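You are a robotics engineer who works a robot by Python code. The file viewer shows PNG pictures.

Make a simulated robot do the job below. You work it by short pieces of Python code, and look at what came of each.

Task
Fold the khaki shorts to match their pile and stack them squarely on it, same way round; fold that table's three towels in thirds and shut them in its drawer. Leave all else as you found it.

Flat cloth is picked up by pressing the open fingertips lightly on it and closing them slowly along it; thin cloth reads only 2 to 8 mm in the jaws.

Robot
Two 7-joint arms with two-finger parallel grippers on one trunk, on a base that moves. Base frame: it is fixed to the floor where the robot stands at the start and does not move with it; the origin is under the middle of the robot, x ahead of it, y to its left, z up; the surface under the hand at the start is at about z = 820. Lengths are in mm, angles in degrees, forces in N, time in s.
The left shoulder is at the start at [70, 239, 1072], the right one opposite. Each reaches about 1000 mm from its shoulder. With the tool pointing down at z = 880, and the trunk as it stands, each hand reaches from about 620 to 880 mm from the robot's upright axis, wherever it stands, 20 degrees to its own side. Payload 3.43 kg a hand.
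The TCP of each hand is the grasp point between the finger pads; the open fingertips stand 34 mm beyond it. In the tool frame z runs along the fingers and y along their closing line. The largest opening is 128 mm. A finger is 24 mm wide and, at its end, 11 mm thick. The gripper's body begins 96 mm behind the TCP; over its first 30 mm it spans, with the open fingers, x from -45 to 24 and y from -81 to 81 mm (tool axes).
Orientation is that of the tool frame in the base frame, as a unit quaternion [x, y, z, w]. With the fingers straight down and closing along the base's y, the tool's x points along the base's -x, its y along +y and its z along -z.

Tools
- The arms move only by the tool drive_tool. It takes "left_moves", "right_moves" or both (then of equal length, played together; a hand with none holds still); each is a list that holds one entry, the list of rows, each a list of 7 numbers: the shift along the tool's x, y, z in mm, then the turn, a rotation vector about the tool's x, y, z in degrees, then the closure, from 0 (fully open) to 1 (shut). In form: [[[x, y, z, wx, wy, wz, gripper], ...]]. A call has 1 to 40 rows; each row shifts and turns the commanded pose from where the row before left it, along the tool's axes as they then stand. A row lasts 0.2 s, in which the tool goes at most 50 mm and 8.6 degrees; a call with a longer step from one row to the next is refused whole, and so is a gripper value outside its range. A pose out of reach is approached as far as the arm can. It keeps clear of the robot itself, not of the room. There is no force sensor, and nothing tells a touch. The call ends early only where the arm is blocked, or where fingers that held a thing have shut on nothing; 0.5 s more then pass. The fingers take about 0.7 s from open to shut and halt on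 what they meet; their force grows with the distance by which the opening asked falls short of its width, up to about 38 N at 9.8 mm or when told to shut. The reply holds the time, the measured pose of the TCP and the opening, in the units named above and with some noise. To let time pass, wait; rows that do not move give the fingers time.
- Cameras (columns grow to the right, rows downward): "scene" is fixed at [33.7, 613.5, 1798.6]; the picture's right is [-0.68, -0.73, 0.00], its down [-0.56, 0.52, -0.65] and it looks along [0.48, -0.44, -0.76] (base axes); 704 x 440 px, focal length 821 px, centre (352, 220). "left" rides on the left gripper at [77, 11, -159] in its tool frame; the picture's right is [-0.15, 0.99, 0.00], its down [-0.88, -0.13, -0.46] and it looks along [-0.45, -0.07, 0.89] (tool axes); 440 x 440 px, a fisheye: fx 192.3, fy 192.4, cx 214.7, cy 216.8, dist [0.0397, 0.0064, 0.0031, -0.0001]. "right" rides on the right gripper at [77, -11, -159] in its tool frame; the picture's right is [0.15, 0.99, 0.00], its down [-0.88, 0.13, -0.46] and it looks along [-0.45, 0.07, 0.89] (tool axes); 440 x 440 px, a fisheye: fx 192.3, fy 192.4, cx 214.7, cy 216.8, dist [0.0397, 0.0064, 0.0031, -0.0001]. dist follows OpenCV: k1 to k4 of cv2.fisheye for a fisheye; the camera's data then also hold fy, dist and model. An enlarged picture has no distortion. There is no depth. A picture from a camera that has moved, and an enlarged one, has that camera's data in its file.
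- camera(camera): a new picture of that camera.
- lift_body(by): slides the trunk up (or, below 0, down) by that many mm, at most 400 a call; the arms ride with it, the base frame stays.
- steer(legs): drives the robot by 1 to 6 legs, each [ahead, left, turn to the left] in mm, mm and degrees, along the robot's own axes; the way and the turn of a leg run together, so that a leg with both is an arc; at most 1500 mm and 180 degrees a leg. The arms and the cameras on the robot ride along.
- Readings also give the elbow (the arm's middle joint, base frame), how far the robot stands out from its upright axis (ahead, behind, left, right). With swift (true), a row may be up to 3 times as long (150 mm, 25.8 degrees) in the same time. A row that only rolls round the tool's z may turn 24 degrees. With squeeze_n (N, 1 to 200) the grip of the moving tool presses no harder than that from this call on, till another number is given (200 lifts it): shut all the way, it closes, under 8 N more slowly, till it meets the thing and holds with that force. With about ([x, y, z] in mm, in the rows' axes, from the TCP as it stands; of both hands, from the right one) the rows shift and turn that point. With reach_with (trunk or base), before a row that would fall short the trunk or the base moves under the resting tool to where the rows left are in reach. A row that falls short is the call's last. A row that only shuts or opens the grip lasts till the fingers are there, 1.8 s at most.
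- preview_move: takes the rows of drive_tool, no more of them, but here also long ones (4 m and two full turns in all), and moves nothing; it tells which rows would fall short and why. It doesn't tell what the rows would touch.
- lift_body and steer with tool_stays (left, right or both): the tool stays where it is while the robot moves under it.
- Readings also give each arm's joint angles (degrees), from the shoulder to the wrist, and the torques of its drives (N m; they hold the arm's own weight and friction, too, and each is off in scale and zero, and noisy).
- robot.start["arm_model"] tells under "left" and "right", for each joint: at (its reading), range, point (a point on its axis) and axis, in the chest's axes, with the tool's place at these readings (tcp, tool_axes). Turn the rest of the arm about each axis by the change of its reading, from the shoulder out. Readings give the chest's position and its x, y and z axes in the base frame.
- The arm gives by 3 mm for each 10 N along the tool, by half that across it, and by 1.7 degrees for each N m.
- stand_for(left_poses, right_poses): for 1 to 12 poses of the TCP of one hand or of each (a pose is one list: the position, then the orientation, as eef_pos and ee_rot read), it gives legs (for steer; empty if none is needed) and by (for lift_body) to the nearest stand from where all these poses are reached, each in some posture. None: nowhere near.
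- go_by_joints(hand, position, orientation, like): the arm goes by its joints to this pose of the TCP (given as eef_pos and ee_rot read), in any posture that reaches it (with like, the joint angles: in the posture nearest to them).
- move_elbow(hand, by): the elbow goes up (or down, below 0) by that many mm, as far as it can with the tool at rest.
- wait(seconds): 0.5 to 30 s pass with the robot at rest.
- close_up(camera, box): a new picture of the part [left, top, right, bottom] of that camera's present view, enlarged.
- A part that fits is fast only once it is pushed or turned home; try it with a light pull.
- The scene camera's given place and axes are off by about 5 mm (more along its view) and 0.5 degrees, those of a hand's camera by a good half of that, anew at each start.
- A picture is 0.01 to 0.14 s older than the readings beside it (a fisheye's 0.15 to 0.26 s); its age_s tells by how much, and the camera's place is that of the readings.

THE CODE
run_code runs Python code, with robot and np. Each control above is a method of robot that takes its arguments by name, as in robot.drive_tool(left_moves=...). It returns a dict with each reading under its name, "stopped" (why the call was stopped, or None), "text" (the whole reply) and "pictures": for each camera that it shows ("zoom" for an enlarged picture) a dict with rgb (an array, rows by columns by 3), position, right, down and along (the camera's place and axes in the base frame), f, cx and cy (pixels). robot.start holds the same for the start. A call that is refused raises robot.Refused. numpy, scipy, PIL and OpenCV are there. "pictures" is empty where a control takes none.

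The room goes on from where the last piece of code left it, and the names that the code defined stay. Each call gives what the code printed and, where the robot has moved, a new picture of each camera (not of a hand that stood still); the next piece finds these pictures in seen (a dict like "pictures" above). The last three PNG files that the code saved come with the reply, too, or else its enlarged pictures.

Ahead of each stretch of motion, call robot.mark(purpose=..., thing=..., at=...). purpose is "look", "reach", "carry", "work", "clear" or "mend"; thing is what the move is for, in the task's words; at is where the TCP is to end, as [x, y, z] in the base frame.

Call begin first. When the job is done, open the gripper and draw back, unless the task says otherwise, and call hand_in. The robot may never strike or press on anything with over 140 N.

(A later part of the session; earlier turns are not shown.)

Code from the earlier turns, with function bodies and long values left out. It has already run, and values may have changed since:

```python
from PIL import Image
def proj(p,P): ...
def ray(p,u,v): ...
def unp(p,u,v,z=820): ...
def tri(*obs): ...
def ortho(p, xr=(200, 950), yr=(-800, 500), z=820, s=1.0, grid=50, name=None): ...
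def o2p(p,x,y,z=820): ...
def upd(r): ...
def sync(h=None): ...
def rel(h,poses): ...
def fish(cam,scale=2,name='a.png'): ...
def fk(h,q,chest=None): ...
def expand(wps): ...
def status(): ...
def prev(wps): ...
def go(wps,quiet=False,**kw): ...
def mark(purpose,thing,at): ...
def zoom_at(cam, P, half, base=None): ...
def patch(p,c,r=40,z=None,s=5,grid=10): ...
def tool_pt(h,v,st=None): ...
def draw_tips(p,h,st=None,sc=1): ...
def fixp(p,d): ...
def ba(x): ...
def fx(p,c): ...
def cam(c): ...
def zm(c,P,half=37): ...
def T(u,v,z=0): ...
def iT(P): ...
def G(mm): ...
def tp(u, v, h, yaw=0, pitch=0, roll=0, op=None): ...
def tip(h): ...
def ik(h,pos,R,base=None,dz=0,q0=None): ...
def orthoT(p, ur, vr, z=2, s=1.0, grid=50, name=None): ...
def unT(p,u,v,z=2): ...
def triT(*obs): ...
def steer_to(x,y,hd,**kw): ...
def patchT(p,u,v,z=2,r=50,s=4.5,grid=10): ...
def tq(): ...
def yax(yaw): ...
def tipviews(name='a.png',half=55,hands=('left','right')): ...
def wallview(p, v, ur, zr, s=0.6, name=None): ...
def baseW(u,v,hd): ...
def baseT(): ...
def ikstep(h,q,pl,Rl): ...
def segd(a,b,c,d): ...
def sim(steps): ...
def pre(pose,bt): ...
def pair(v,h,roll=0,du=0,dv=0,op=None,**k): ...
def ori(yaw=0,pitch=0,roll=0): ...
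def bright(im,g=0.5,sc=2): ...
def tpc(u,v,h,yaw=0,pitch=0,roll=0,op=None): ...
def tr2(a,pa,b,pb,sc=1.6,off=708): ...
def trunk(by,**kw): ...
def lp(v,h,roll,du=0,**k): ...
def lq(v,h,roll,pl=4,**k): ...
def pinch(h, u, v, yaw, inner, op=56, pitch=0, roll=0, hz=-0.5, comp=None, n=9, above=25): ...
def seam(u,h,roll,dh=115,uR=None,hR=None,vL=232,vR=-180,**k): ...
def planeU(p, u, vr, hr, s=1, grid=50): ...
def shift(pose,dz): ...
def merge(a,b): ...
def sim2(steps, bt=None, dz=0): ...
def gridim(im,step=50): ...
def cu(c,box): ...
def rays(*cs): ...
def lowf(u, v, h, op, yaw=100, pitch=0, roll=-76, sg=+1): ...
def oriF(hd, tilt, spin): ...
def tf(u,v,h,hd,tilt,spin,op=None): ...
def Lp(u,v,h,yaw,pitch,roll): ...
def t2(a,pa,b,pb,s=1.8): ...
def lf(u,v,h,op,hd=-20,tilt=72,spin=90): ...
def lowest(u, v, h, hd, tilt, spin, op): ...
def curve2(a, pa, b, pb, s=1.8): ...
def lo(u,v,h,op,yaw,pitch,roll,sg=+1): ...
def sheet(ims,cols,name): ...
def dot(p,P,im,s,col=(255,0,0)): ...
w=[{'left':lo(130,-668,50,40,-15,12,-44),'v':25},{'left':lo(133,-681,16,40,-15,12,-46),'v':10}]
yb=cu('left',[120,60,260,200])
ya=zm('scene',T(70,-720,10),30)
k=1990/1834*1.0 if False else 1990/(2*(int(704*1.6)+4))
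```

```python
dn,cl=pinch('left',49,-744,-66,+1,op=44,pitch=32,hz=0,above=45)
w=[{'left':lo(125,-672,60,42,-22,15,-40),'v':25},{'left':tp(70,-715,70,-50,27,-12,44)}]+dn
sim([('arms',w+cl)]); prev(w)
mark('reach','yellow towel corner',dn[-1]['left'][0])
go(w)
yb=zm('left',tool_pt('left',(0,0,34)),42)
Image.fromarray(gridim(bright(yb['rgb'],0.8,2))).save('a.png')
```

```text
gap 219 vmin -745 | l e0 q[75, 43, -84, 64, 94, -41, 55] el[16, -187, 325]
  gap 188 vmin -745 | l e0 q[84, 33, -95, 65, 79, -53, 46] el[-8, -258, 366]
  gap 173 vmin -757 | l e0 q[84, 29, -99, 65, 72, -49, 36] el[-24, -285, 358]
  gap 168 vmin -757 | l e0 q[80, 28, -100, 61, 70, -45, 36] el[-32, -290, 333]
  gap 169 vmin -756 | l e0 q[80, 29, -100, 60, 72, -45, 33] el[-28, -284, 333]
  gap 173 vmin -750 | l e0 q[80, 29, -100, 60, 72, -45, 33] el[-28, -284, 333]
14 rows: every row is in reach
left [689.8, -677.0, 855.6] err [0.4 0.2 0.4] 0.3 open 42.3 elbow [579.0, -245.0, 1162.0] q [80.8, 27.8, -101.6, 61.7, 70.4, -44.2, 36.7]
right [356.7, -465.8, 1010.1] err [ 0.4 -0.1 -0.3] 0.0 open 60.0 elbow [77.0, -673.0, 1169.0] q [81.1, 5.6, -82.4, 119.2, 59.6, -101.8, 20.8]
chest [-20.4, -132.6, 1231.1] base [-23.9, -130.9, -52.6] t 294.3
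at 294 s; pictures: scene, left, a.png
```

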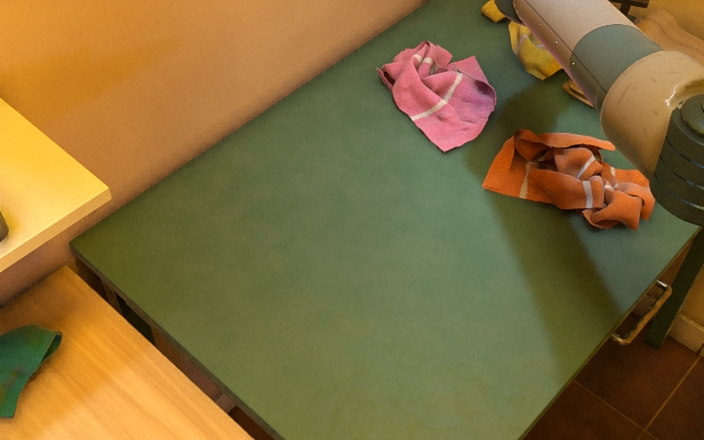

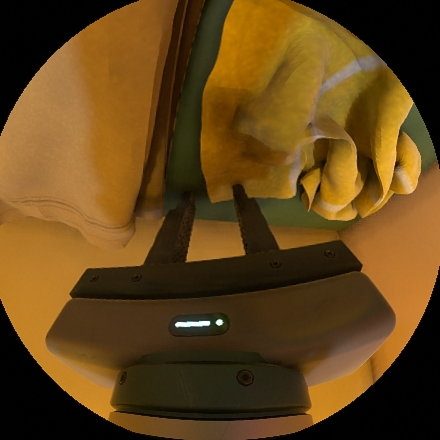

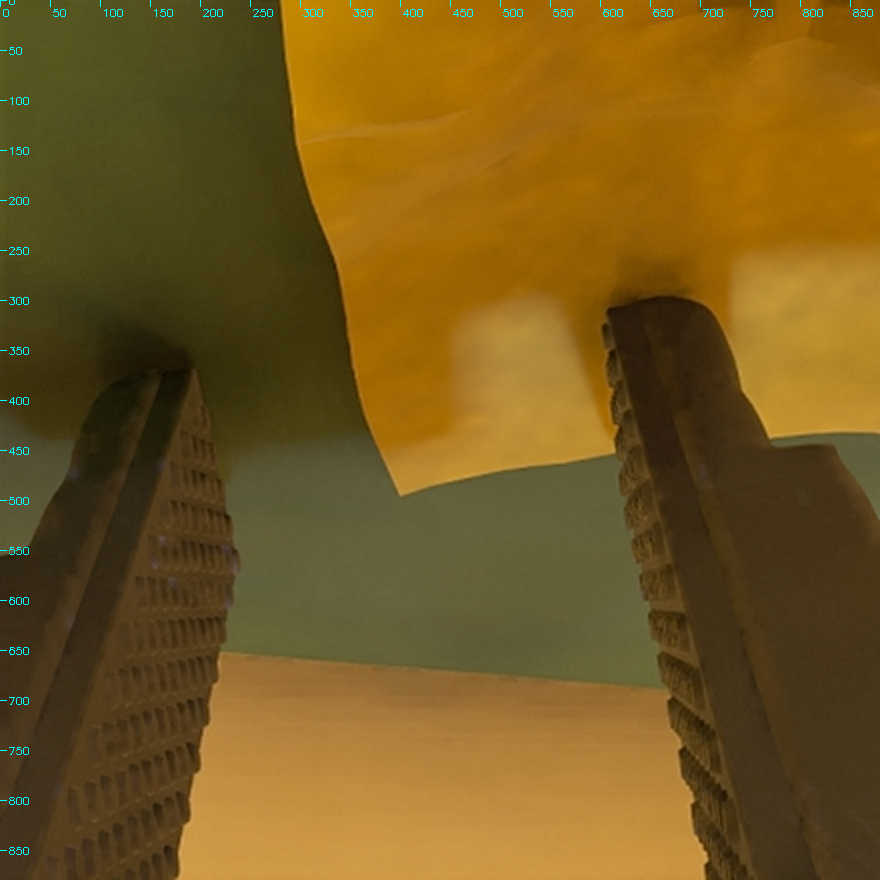

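```python
dn,cl=pinch('left',49,-744,-66,+1,op=44,pitch=32,hz=-1.5,n=7)
go([{'left':dn[-1]['left']}]+cl)
yb=zm('left',tool_pt('left',(0,0,34)),42)
Image.fromarray(gridim(bright(yb['rgb'],0.8,2))).save('a.png')
```

```text
left [704.9, -668.6, 855.6] err [-0.3  0.   1.4] 0.4 open 6.4 elbow [583.0, -237.0, 1160.0] q [80.4, 28.8, -100.8, 60.7, 71.5, -43.8, 34.2]
right [356.7, -465.9, 1010.1] err [ 0.4 -0.2 -0.3] 0.0 open 60.0 elbow [77.0, -673.0, 1169.0] q [81.1, 5.6, -82.4, 119.1, 59.7, -101.8, 20.7]
chest [-20.6, -132.4, 1230.9] base [-23.9, -130.9, -52.6] t 296.3
at 296 s; pictures: scene, left, a.png
```

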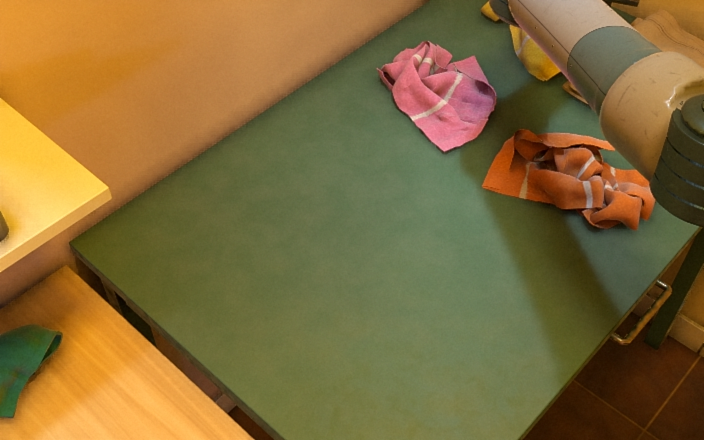

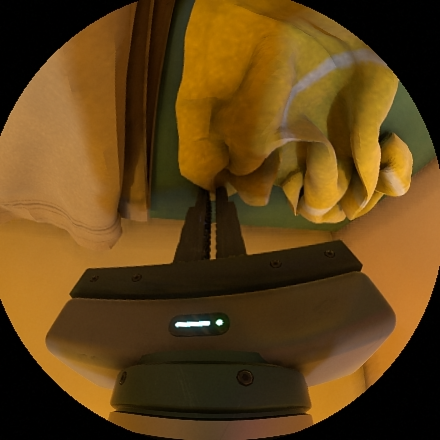

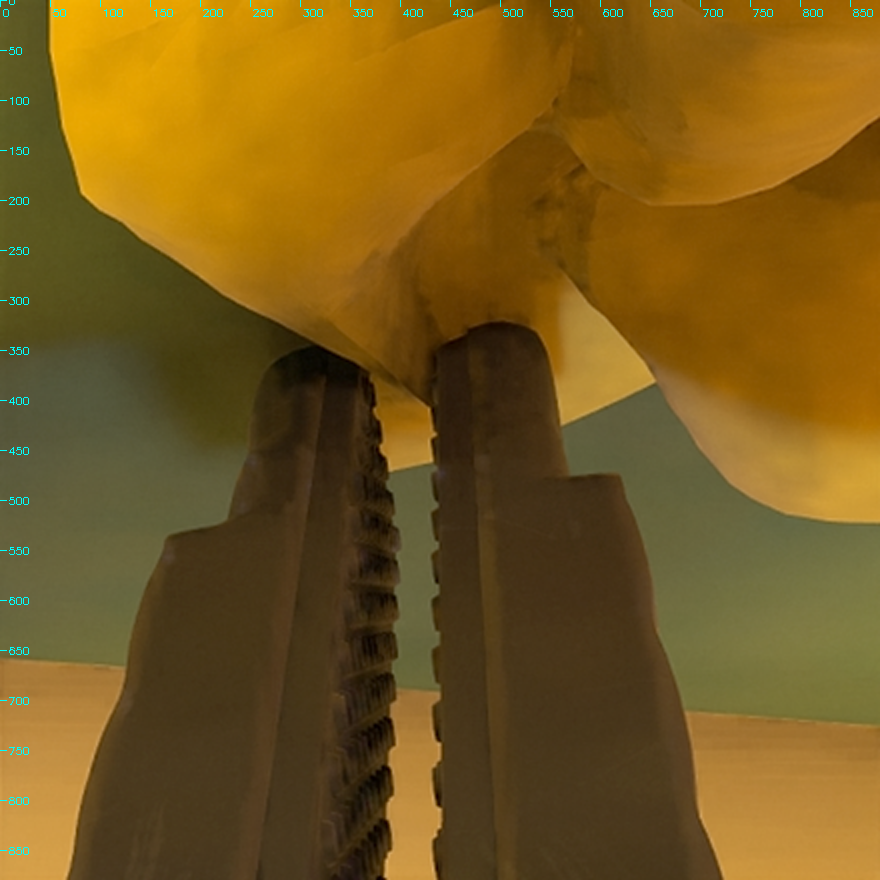

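```python
w=[{'left':tpc(68,-728,45,-66,32,0),'v':14},{'left':tpc(75,-670,200,-66,36,0),'v':32}]
prev(w)
mark('carry','yellow towel',w[-1]['left'][0])
go(w)
yb=zm('left',tool_pt('left',(0,0,40)),50); zr=zm('right',T(75,-670,130),40)
sheet([bright(yb['rgb'],0.8,2),bright(zr['rgb'],0.8,2)],2,'a.png')
```

```text
9 rows: every row is in reach
left [709.5, -598.7, 1046.4] err [ 0.8  1.  -1.1] 0.3 open 2.0 elbow [625.0, -137.0, 1263.0] q [97.2, 43.8, -99.7, 85.0, 73.3, -56.1, 39.5]
right [356.8, -466.0, 1009.5] err [ 0.5 -0.3 -0.9] 0.0 open 60.0 elbow [77.0, -674.0, 1167.0] q [81.4, 5.6, -82.0, 119.2, 60.2, -102.0, 20.7]
chest [-20.0, -132.0, 1226.4] base [-23.9, -130.9, -52.6] t 298.6
at 299 s; pictures: scene, left, a.png
```

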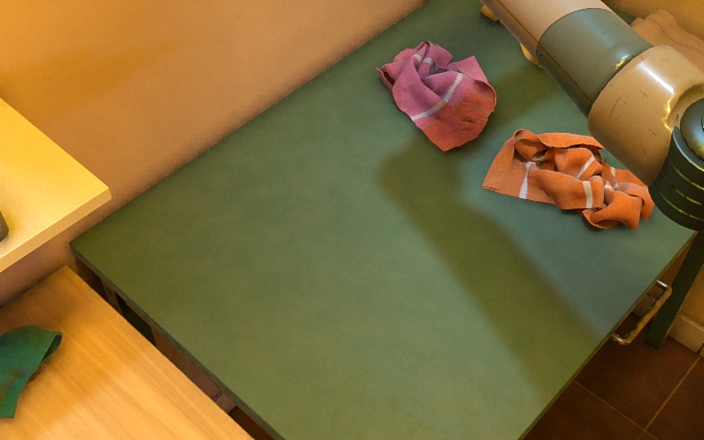

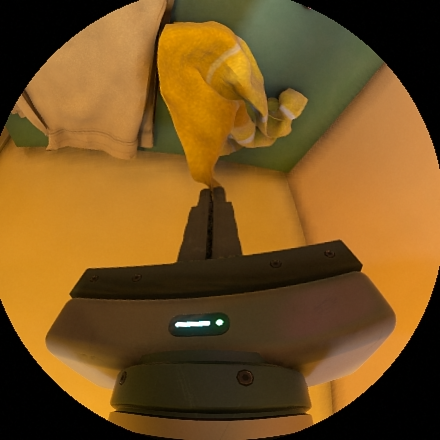

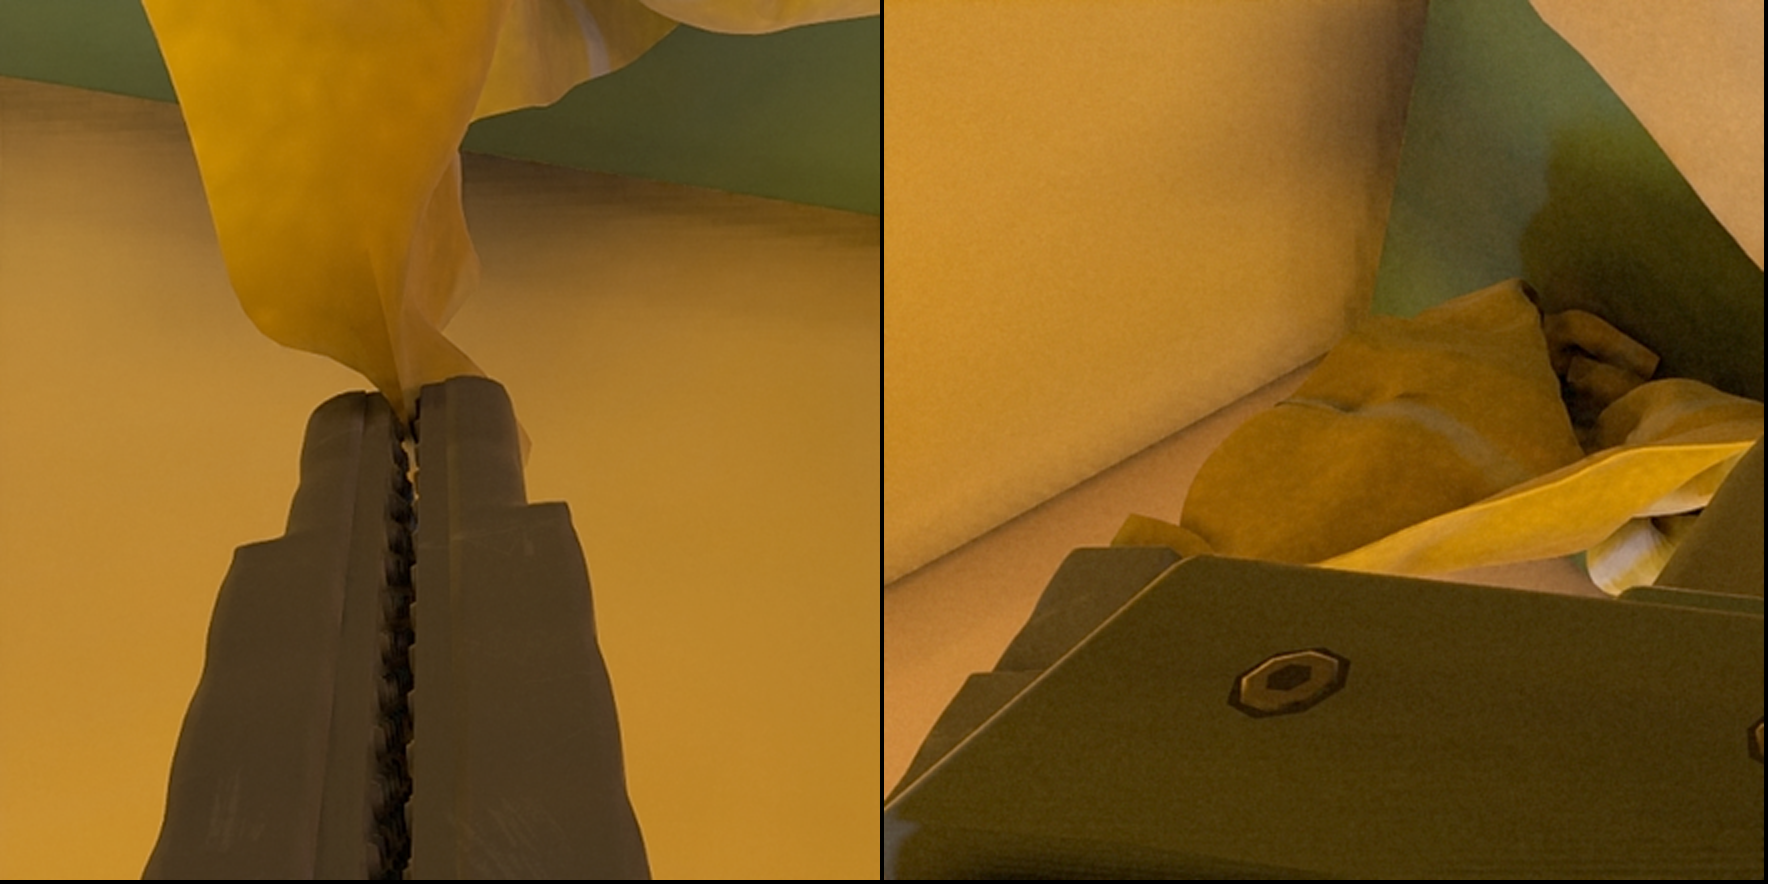

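```python
bt=(-800,-110,0)
L1=tf(-150,30,680,-10,72,55); R1=tf(-260,-210,400,60,72,0,70)
w=[{'left':tf(70,-630,420,-66,55,10),'right':tf(-330,-570,270,-20,45,40,66),'v':40},
   {'left':tf(20,-600,620,-66,70,35),'right':pre(R1,bt),'v':40},
   {'left':pre(L1,bt),'v':35}]
sim([('arms',w),('base',bt)]); prev(w)
```

```text
gap 236 vmin -805 | l e0 q[110, 53, -92, 99, 68, -59, 55] el[30, -102, 498] | r e0 q[80, 28, -67, 139, 56, -92, 25] el[-725, -740, 349]
  gap 348 vmin -808 | l e0 q[120, 53, -82, 103, 67, -66, 83] el[15, -87, 552] | r e0 q[63, 58, -38, 136, 83, -49, 16] el[-961, -701, 313]
  gap 331 vmin -766 | l e0 q[128, 40, -77, 112, 67, -82, 121] el[-31, -149, 626]
base (-800, -110, 0) {'left': array([-151.4,   25.4,  680. ]), 'right': array([-261.4, -214.6,  400. ])}
18 rows: every row is in reach
at 299 s; pictures: scene
```

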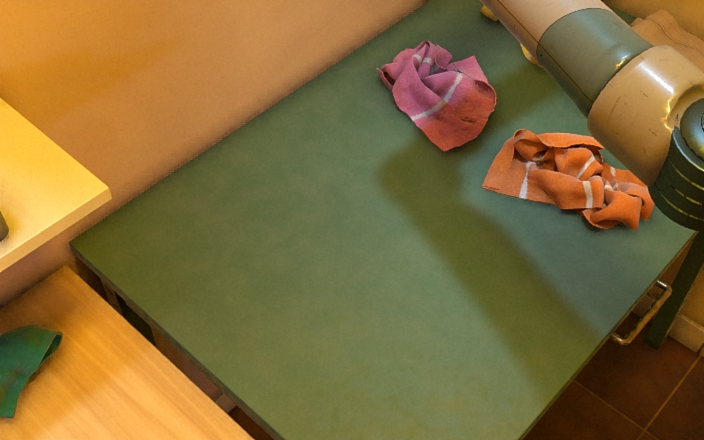

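```python
L1=tf(-110,40,680,-10,72,55)
w=[{'left':tf(70,-630,420,-66,55,10),'v':40},{'left':tf(20,-600,630,-66,70,35),'v':40},{'left':pre(L1,bt),'v':35}]
sim([('arms',w),('base',bt)]); prev(w)
mark('carry','yellow towel',L1[0])
go(w)
pl=cam('left'); pr=cam('right'); sheet([bright(pl['rgb'],0.9,1.8),bright(pr['rgb'],0.9,1.8)],2,'a.png')
```

```text
gap 221 vmin -745 | l e0 q[110, 53, -92, 99, 68, -59, 55] el[30, -102, 498]
  gap 243 vmin -745 | l e0 q[121, 52, -82, 101, 68, -66, 82] el[13, -89, 557]
  gap 224 vmin -745 | l e0 q[126, 39, -78, 106, 65, -78, 117] el[-28, -158, 616]
base (-800, -110, 0) {'left': array([-111.4,   35.4,  680. ]), 'right': array([-290.7,  -11.8,  159.6])}
17 rows: every row is in reach
left [498.7, -559.2, 1509.8] err [-0.8  0.  -0.7] 0.3 open 2.0 elbow [578.0, -113.0, 1442.0] q [125.0, 39.7, -77.5, 108.7, 63.4, -78.9, 117.7]
right [356.9, -465.9, 1010.0] err [ 0.6 -0.2 -0.4] 0.0 open 60.0 elbow [76.0, -674.0, 1170.0] q [80.7, 5.7, -82.8, 119.0, 59.2, -101.5, 20.6]
chest [-20.6, -131.9, 1235.3] base [-23.9, -130.9, -52.6] t 303.5
at 304 s; pictures: scene, left, a.png
```

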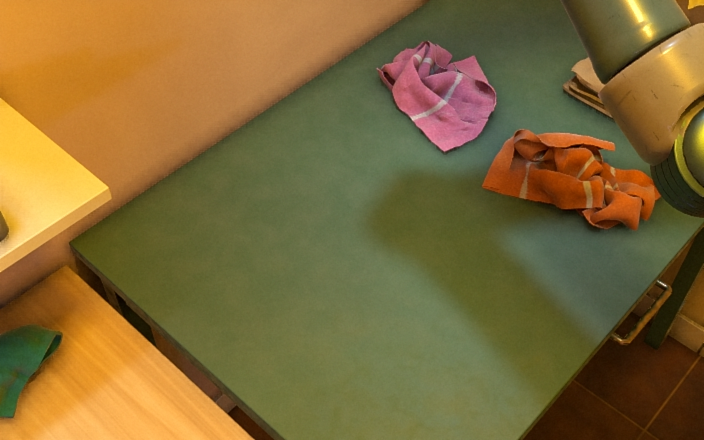

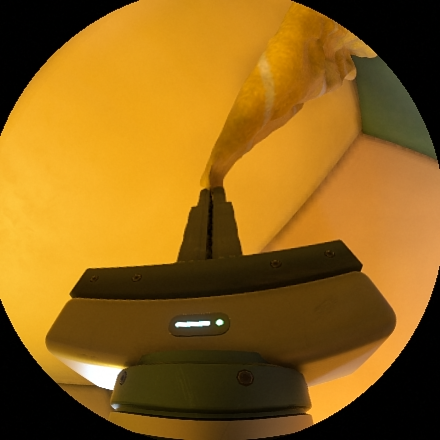

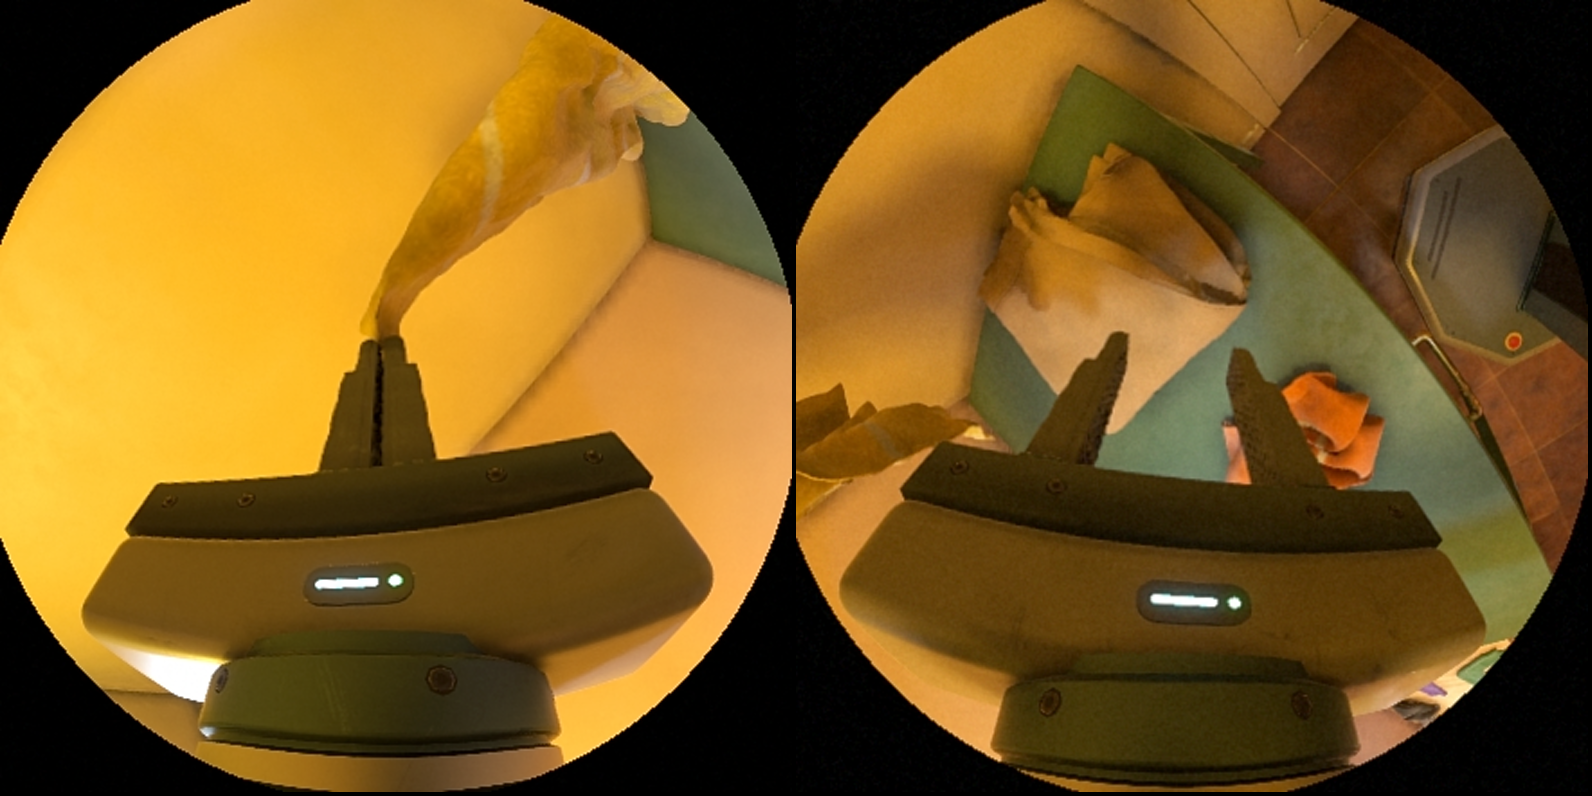

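```python
mark('carry','yellow towel',L1[0])
r=steer_to(*baseW(*bt)); print(baseT(),tip('left'),tip('right'))
ps=cam('scene')
R1=tf(-240,-200,380,55,72,0,70)
w=[{'right':tf(-280,-130,270,35,48,35,66)},{'right':R1}]
sim([('arms',w)]); prev(w)
```

```text
left [443.8, 86.2, 1509.9] err [0. 0. 0.] 0.0 open 2.0 elbow [111.0, 393.0, 1442.0] q [125.0, 39.8, -77.5, 108.8, 63.3, -78.9, 117.8]
right [289.3, 16.8, 1010.2] err [0. 0. 0.] 0.0 open 60.0 elbow [314.0, -332.0, 1170.0] q [80.7, 5.7, -82.8, 119.1, 59.2, -101.5, 20.7]
chest [-195.3, -121.6, 1235.3] base [-200.3, -123.5, 4.7] t 307.3
(np.float64(-802.9), np.float64(-107.2), 0.3) [-112.7   47.1  679.6] [-290.2   -0.7  159.4]
  gap 223 vmin -618 | r e24 q[80, 33, -68, 140, 55, -89, 30] el[-355, -553, 357]
  gap 300 vmin -766 | r e22 q[66, 60, -49, 137, 69, -45, 27] el[-499, -701, 332]
9 rows: right hand would fall short: row 4 (row 4: joint 4 at its end (1 is at the shoulder); short by 10.0 mm and 2.0 degrees; another posture of the arm reaches the last pose; with reach_with the robot looks for a place from which the rows are in reach)
at 308 s; pictures: scene, right, left
```

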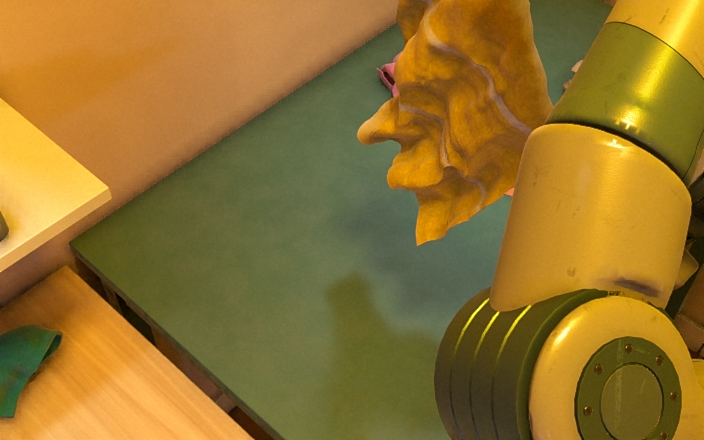

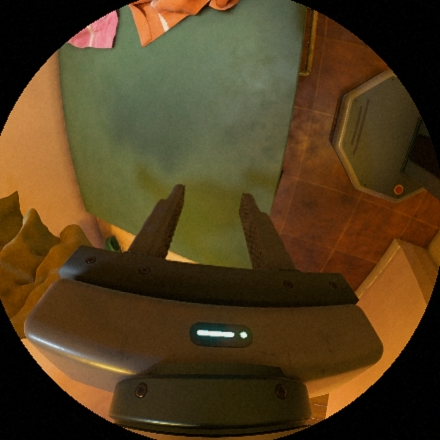

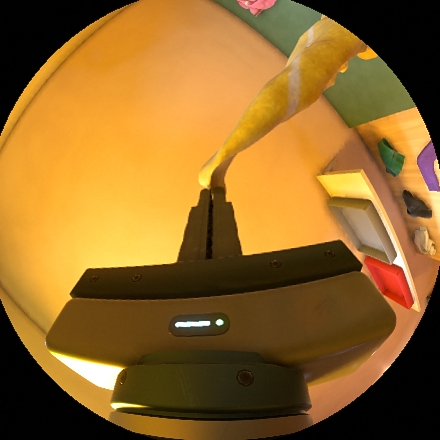

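```python
ya=cu('scene',[330,0,630,260]); Image.fromarray(gridim(bright(ya['rgb'],0.8,2.2))).save('a.png')
pl=cam('left'); yb=cu('left',[270,0,400,130]); yc=cu('right',[0,170,130,330])
sheet([gridim(bright(yb['rgb'],0.8,2)),gridim(bright(yc['rgb'],0.7,2))],2,'b.png')
print(ya['rgb'].shape)
```

```text
(440, 704, 3)
at 311 s; pictures: a.png, b.png
```

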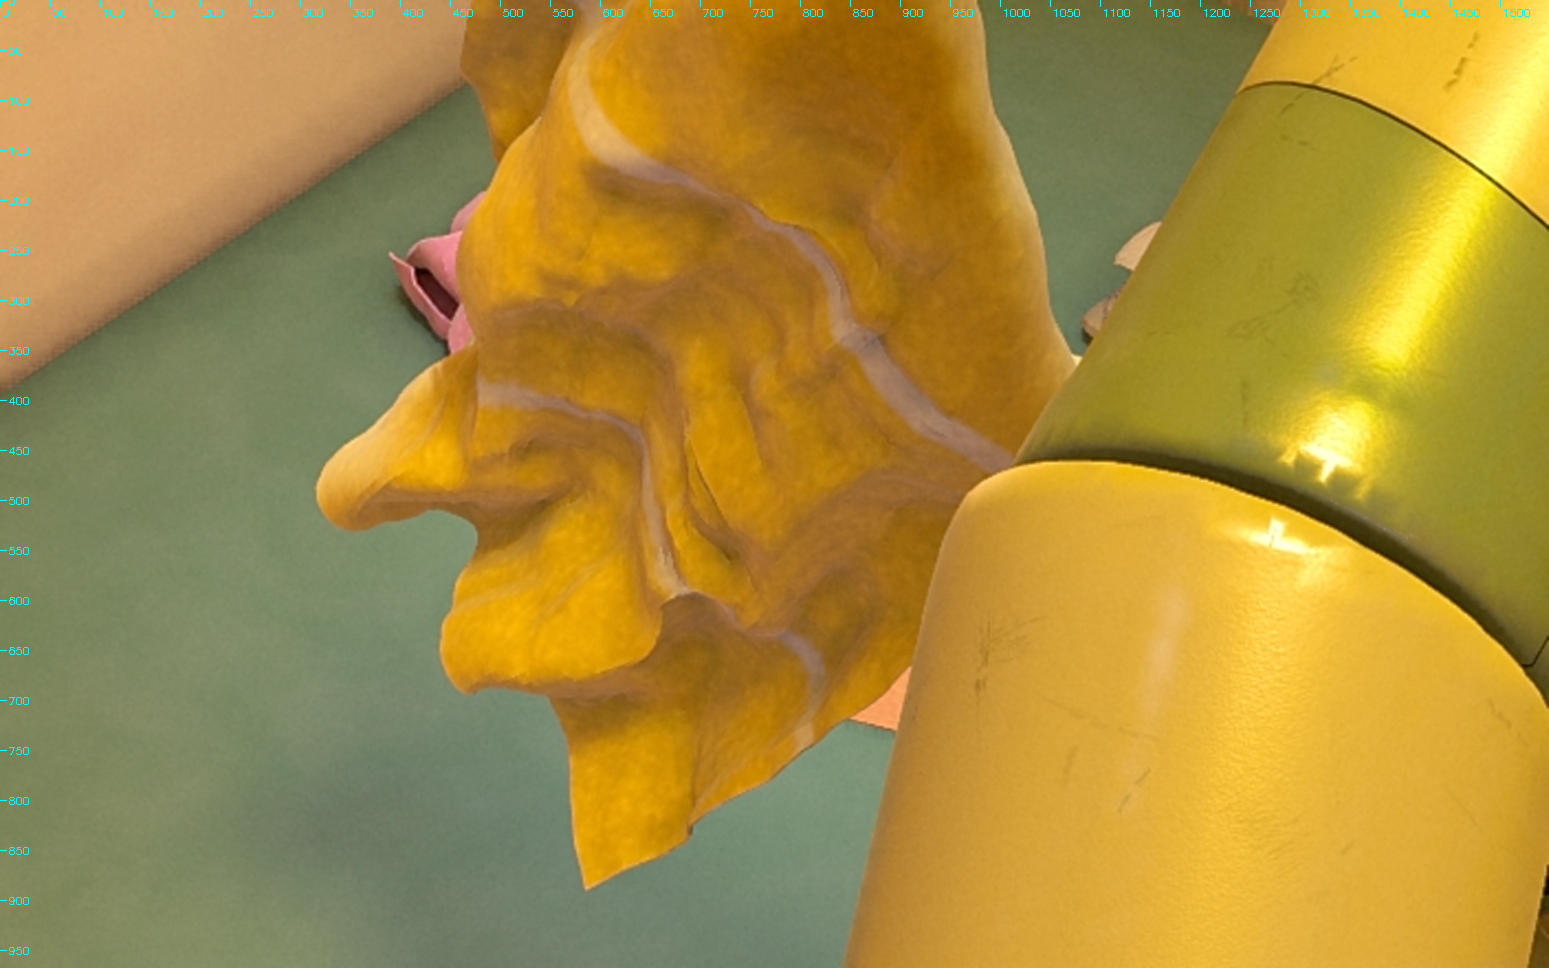

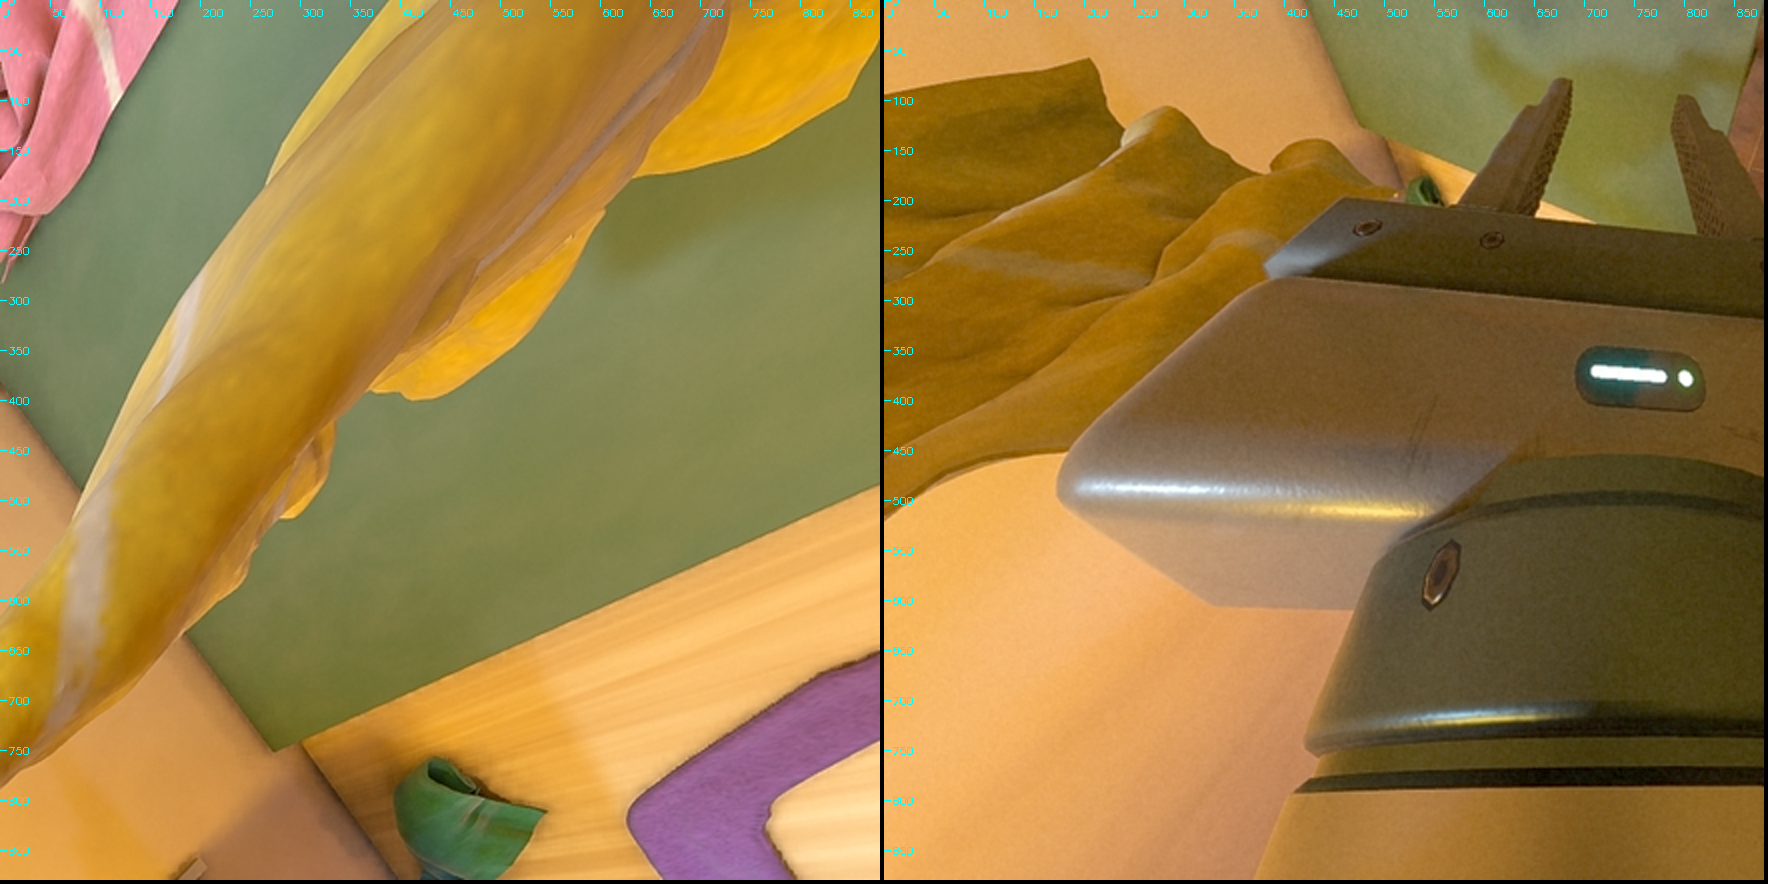

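```python
print('C3',tri((ya,588/2.2,888/2.2),(yc,205/2,58/2)),iT(tri((ya,588/2.2,888/2.2),(yc,205/2,58/2))[0]))
w=[{'left':tf(-50,45,670,-5,72,58),'right':tf(-230,-50,240,40,45,30,66),'v':35},{'left':tf(20,45,660,0,72,60),'right':tf(-170,-70,340,28,74,0,70),'v':35}]
sim([('arms',w)]); prev(w)
```

```text
C3 (array([ 464.5,   53.6, 1067.2]), array([69.5, 69.5])) [-126.5   18.4  247.2]
  gap 220 vmin -554 | l e0 q[122, 35, -80, 99, 58, -77, 120] el[-421, 353, 613] | r e0 q[75, 24, -70, 130, 49, -87, 28] el[-333, -489, 319]
  gap 258 vmin -565 | l e0 q[119, 29, -83, 87, 53, -75, 121] el[-393, 312, 607] | r e0 q[64, 23, -60, 135, 16, -87, 57] el[-355, -482, 246]
10 rows: every row is in reach
at 312 s; pictures: scene
```

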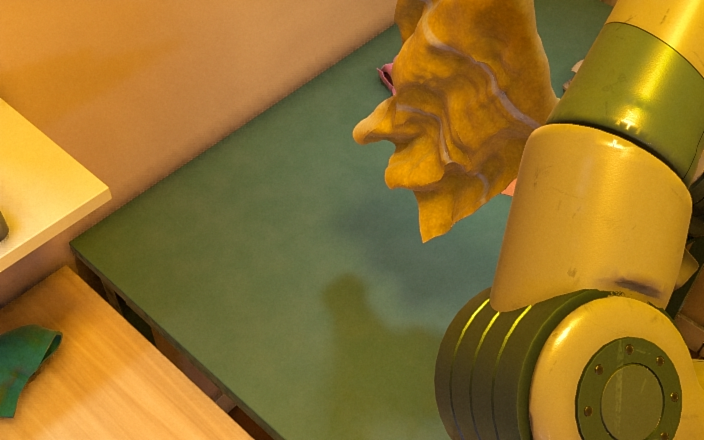

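```python
mark('reach','yellow towel second corner',w[-1]['right'][0])
go(w)
pl=cam('left'); pr=cam('right'); sheet([bright(pl['rgb'],0.8,2),bright(pr['rgb'],0.7,2)],2,'a.png')
```

```text
left [577.2, 89.9, 1490.1] err [ 1.   1.  -0.4] 0.2 open 2.0 elbow [173.0, 328.0, 1431.0] q [119.4, 29.0, -82.7, 88.3, 52.5, -75.2, 121.6]
right [400.7, -54.8, 1169.4] err [0.4 0.5 0. ] 0.3 open 69.0 elbow [270.0, -461.0, 1066.0] q [63.0, 22.1, -59.3, 135.2, 14.8, -87.8, 56.7]
chest [-194.5, -122.6, 1235.3] base [-200.4, -123.6, 4.7] t 315.8
at 316 s; pictures: scene, right, left, a.png
```

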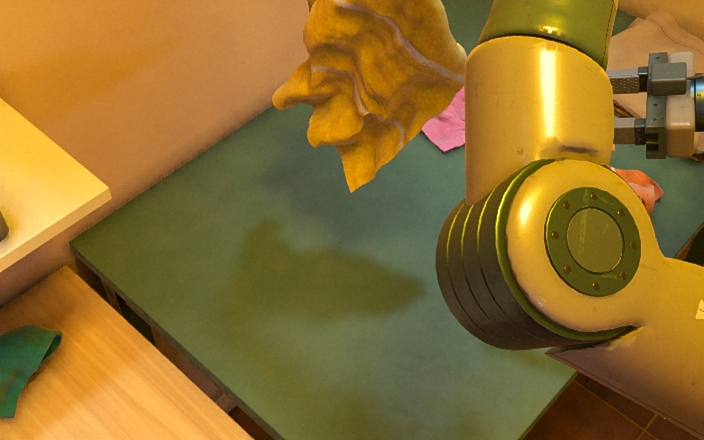

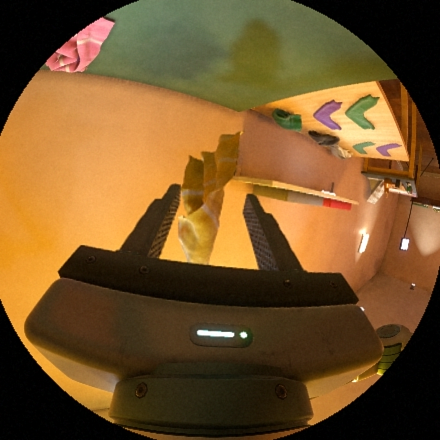

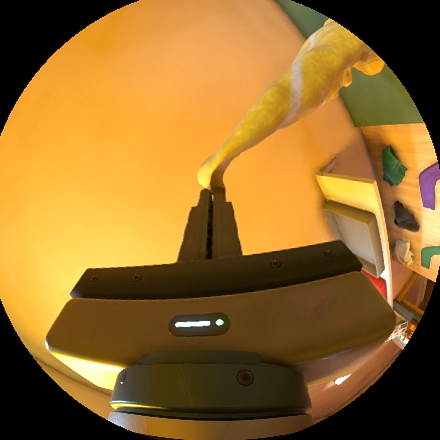

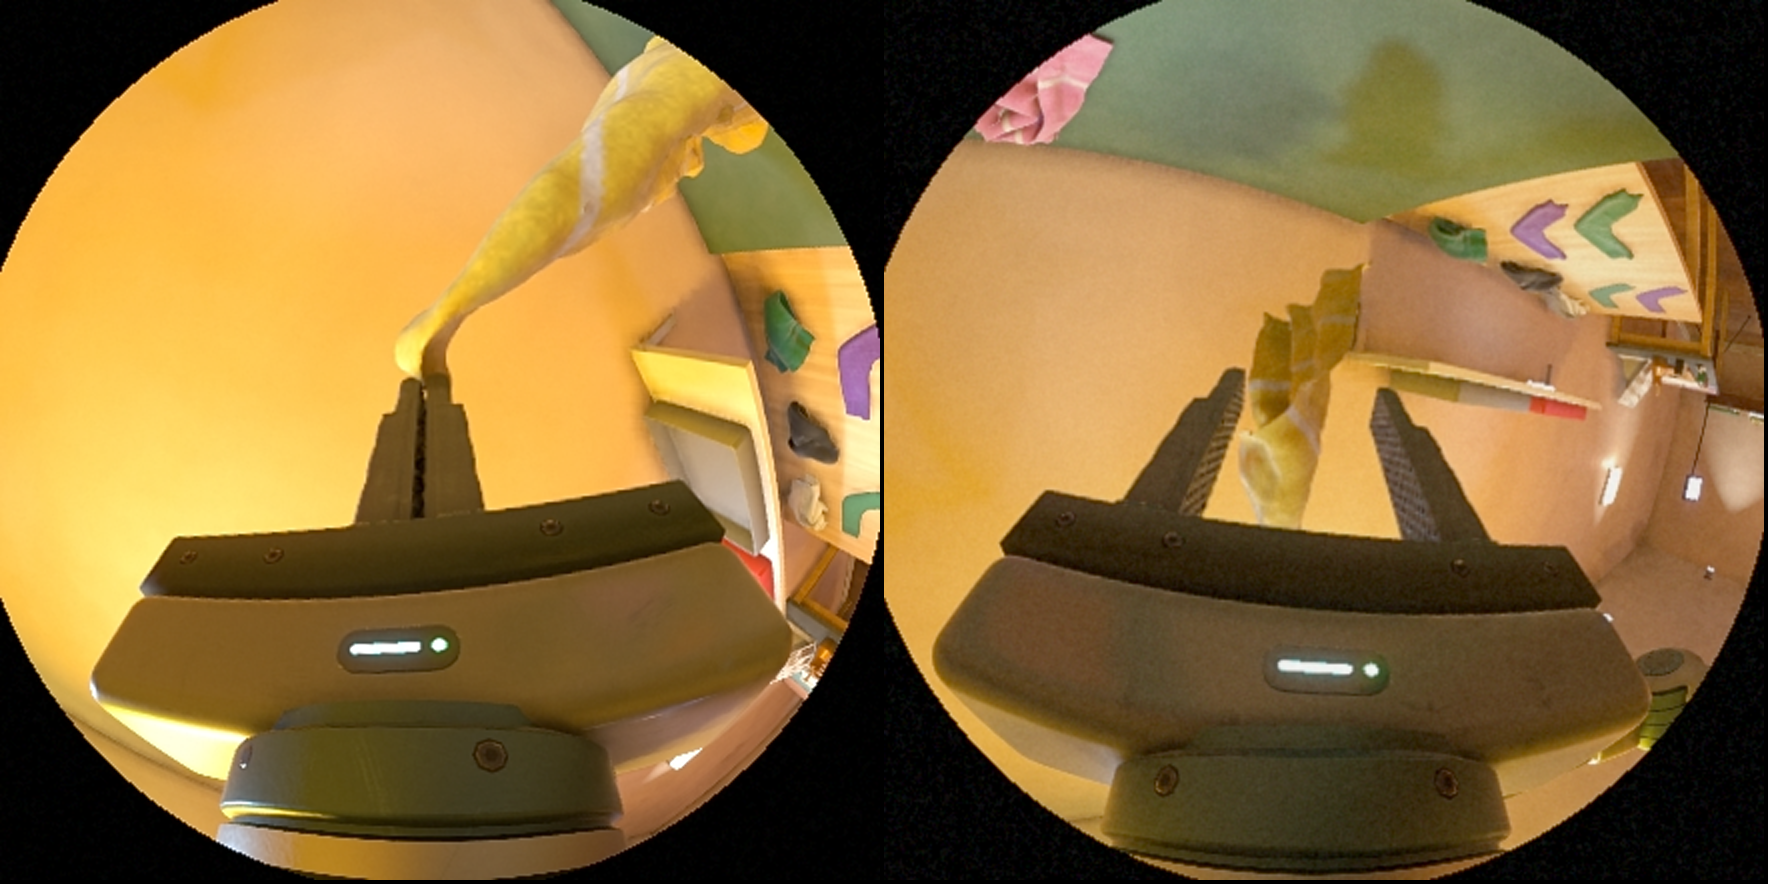

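```python
yc=cu('right',[150,120,290,270]); ya=cu('scene',[260,0,500,200])
Image.fromarray(gridim(bright(yc['rgb'],0.7,2.4)[::-1,::-1].copy())).save('a.png')
Image.fromarray(gridim(bright(ya['rgb'],0.8,2))).save('b.png')
```

```text
at 318 s; pictures: a.png, b.png
```

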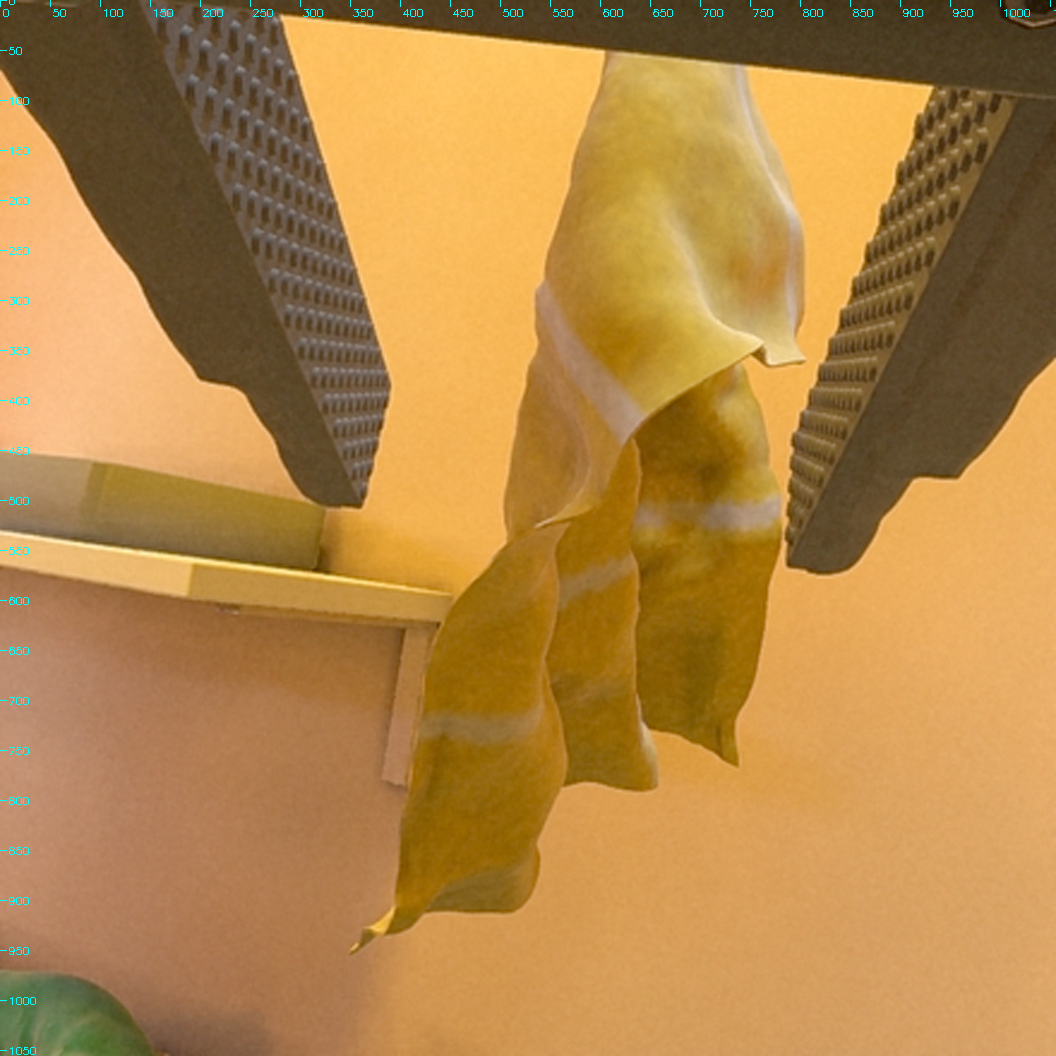

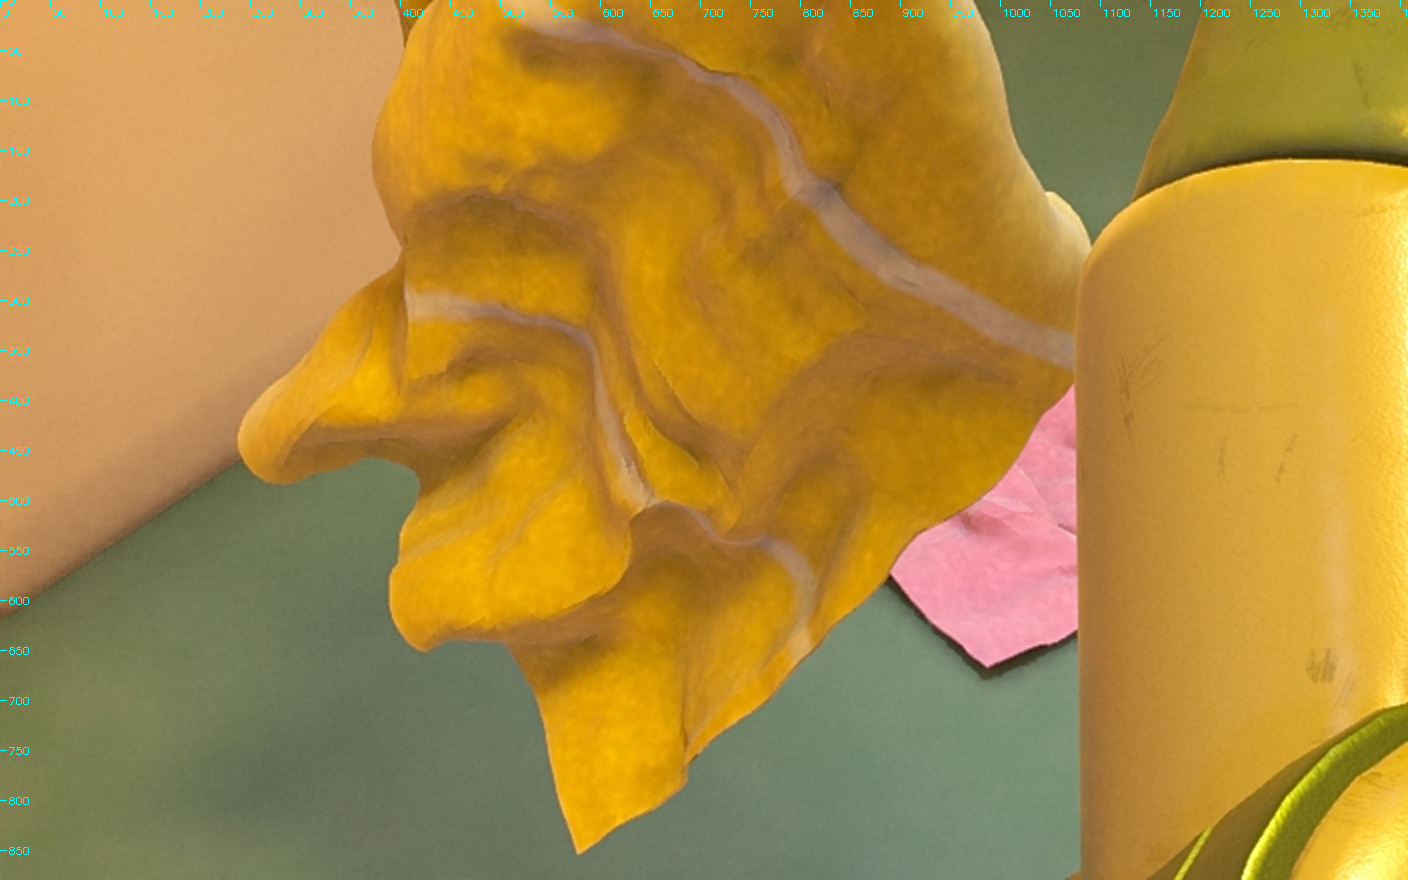

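```python
def uf(p,s=2.4,n=440): return (n-p[0]/s,n-p[1]/s)
def t3(a,pa,b,pb): X,res=tri((a,*pa),(b,*pb)); return iT(X).round().tolist(),float(res[0])
print('C3',t3(ya,(580/2,853/2),yc,uf((350,950))))
print('stripe low',t3(ya,(797/2,655/2),yc,uf((422,722))),t3(ya,(797/2,655/2),yc,uf((545,720))))
print('stripe up',t3(ya,(1078/2,358/2),yc,uf((635,430))))
print('C4?',t3(ya,(240/2,440/2),yc,uf((738,765))))
yc2=cu('right',[170,195,225,250]); yc2b=cu('right',[170,195,225,250])
sheet([gridim(bright(z['rgb'],0.7,2)[::-1,::-1].copy()) for z in (yc2,yc2b)],2,'a.png')
print(iT(np.array(yc['position'])))
for d in (250,300,350,400): 
    w_=ray(yc,*uf((805,360))); print(d,iT(np.array(yc['position'])+d*w_))
```

```text
C3 ([-23.0, 77.0, 203.0], 2.1)
stripe low ([-64.0, 33.0, 280.0], 1.9) ([-50.0, 14.0, 275.0], 15.4)
stripe up ([-96.0, -38.0, 359.0], 1.3)
C4? ([154.0, 37.0, 250.0], 16.1)
[-345.9 -172.7  319.5]
250 [-117.3  -86.9  373.1]
300 [-71.6 -69.7 383.8]
350 [-25.9 -52.6 394.6]
400 [ 19.8 -35.4 405.3]
at 320 s; pictures: a.png
```

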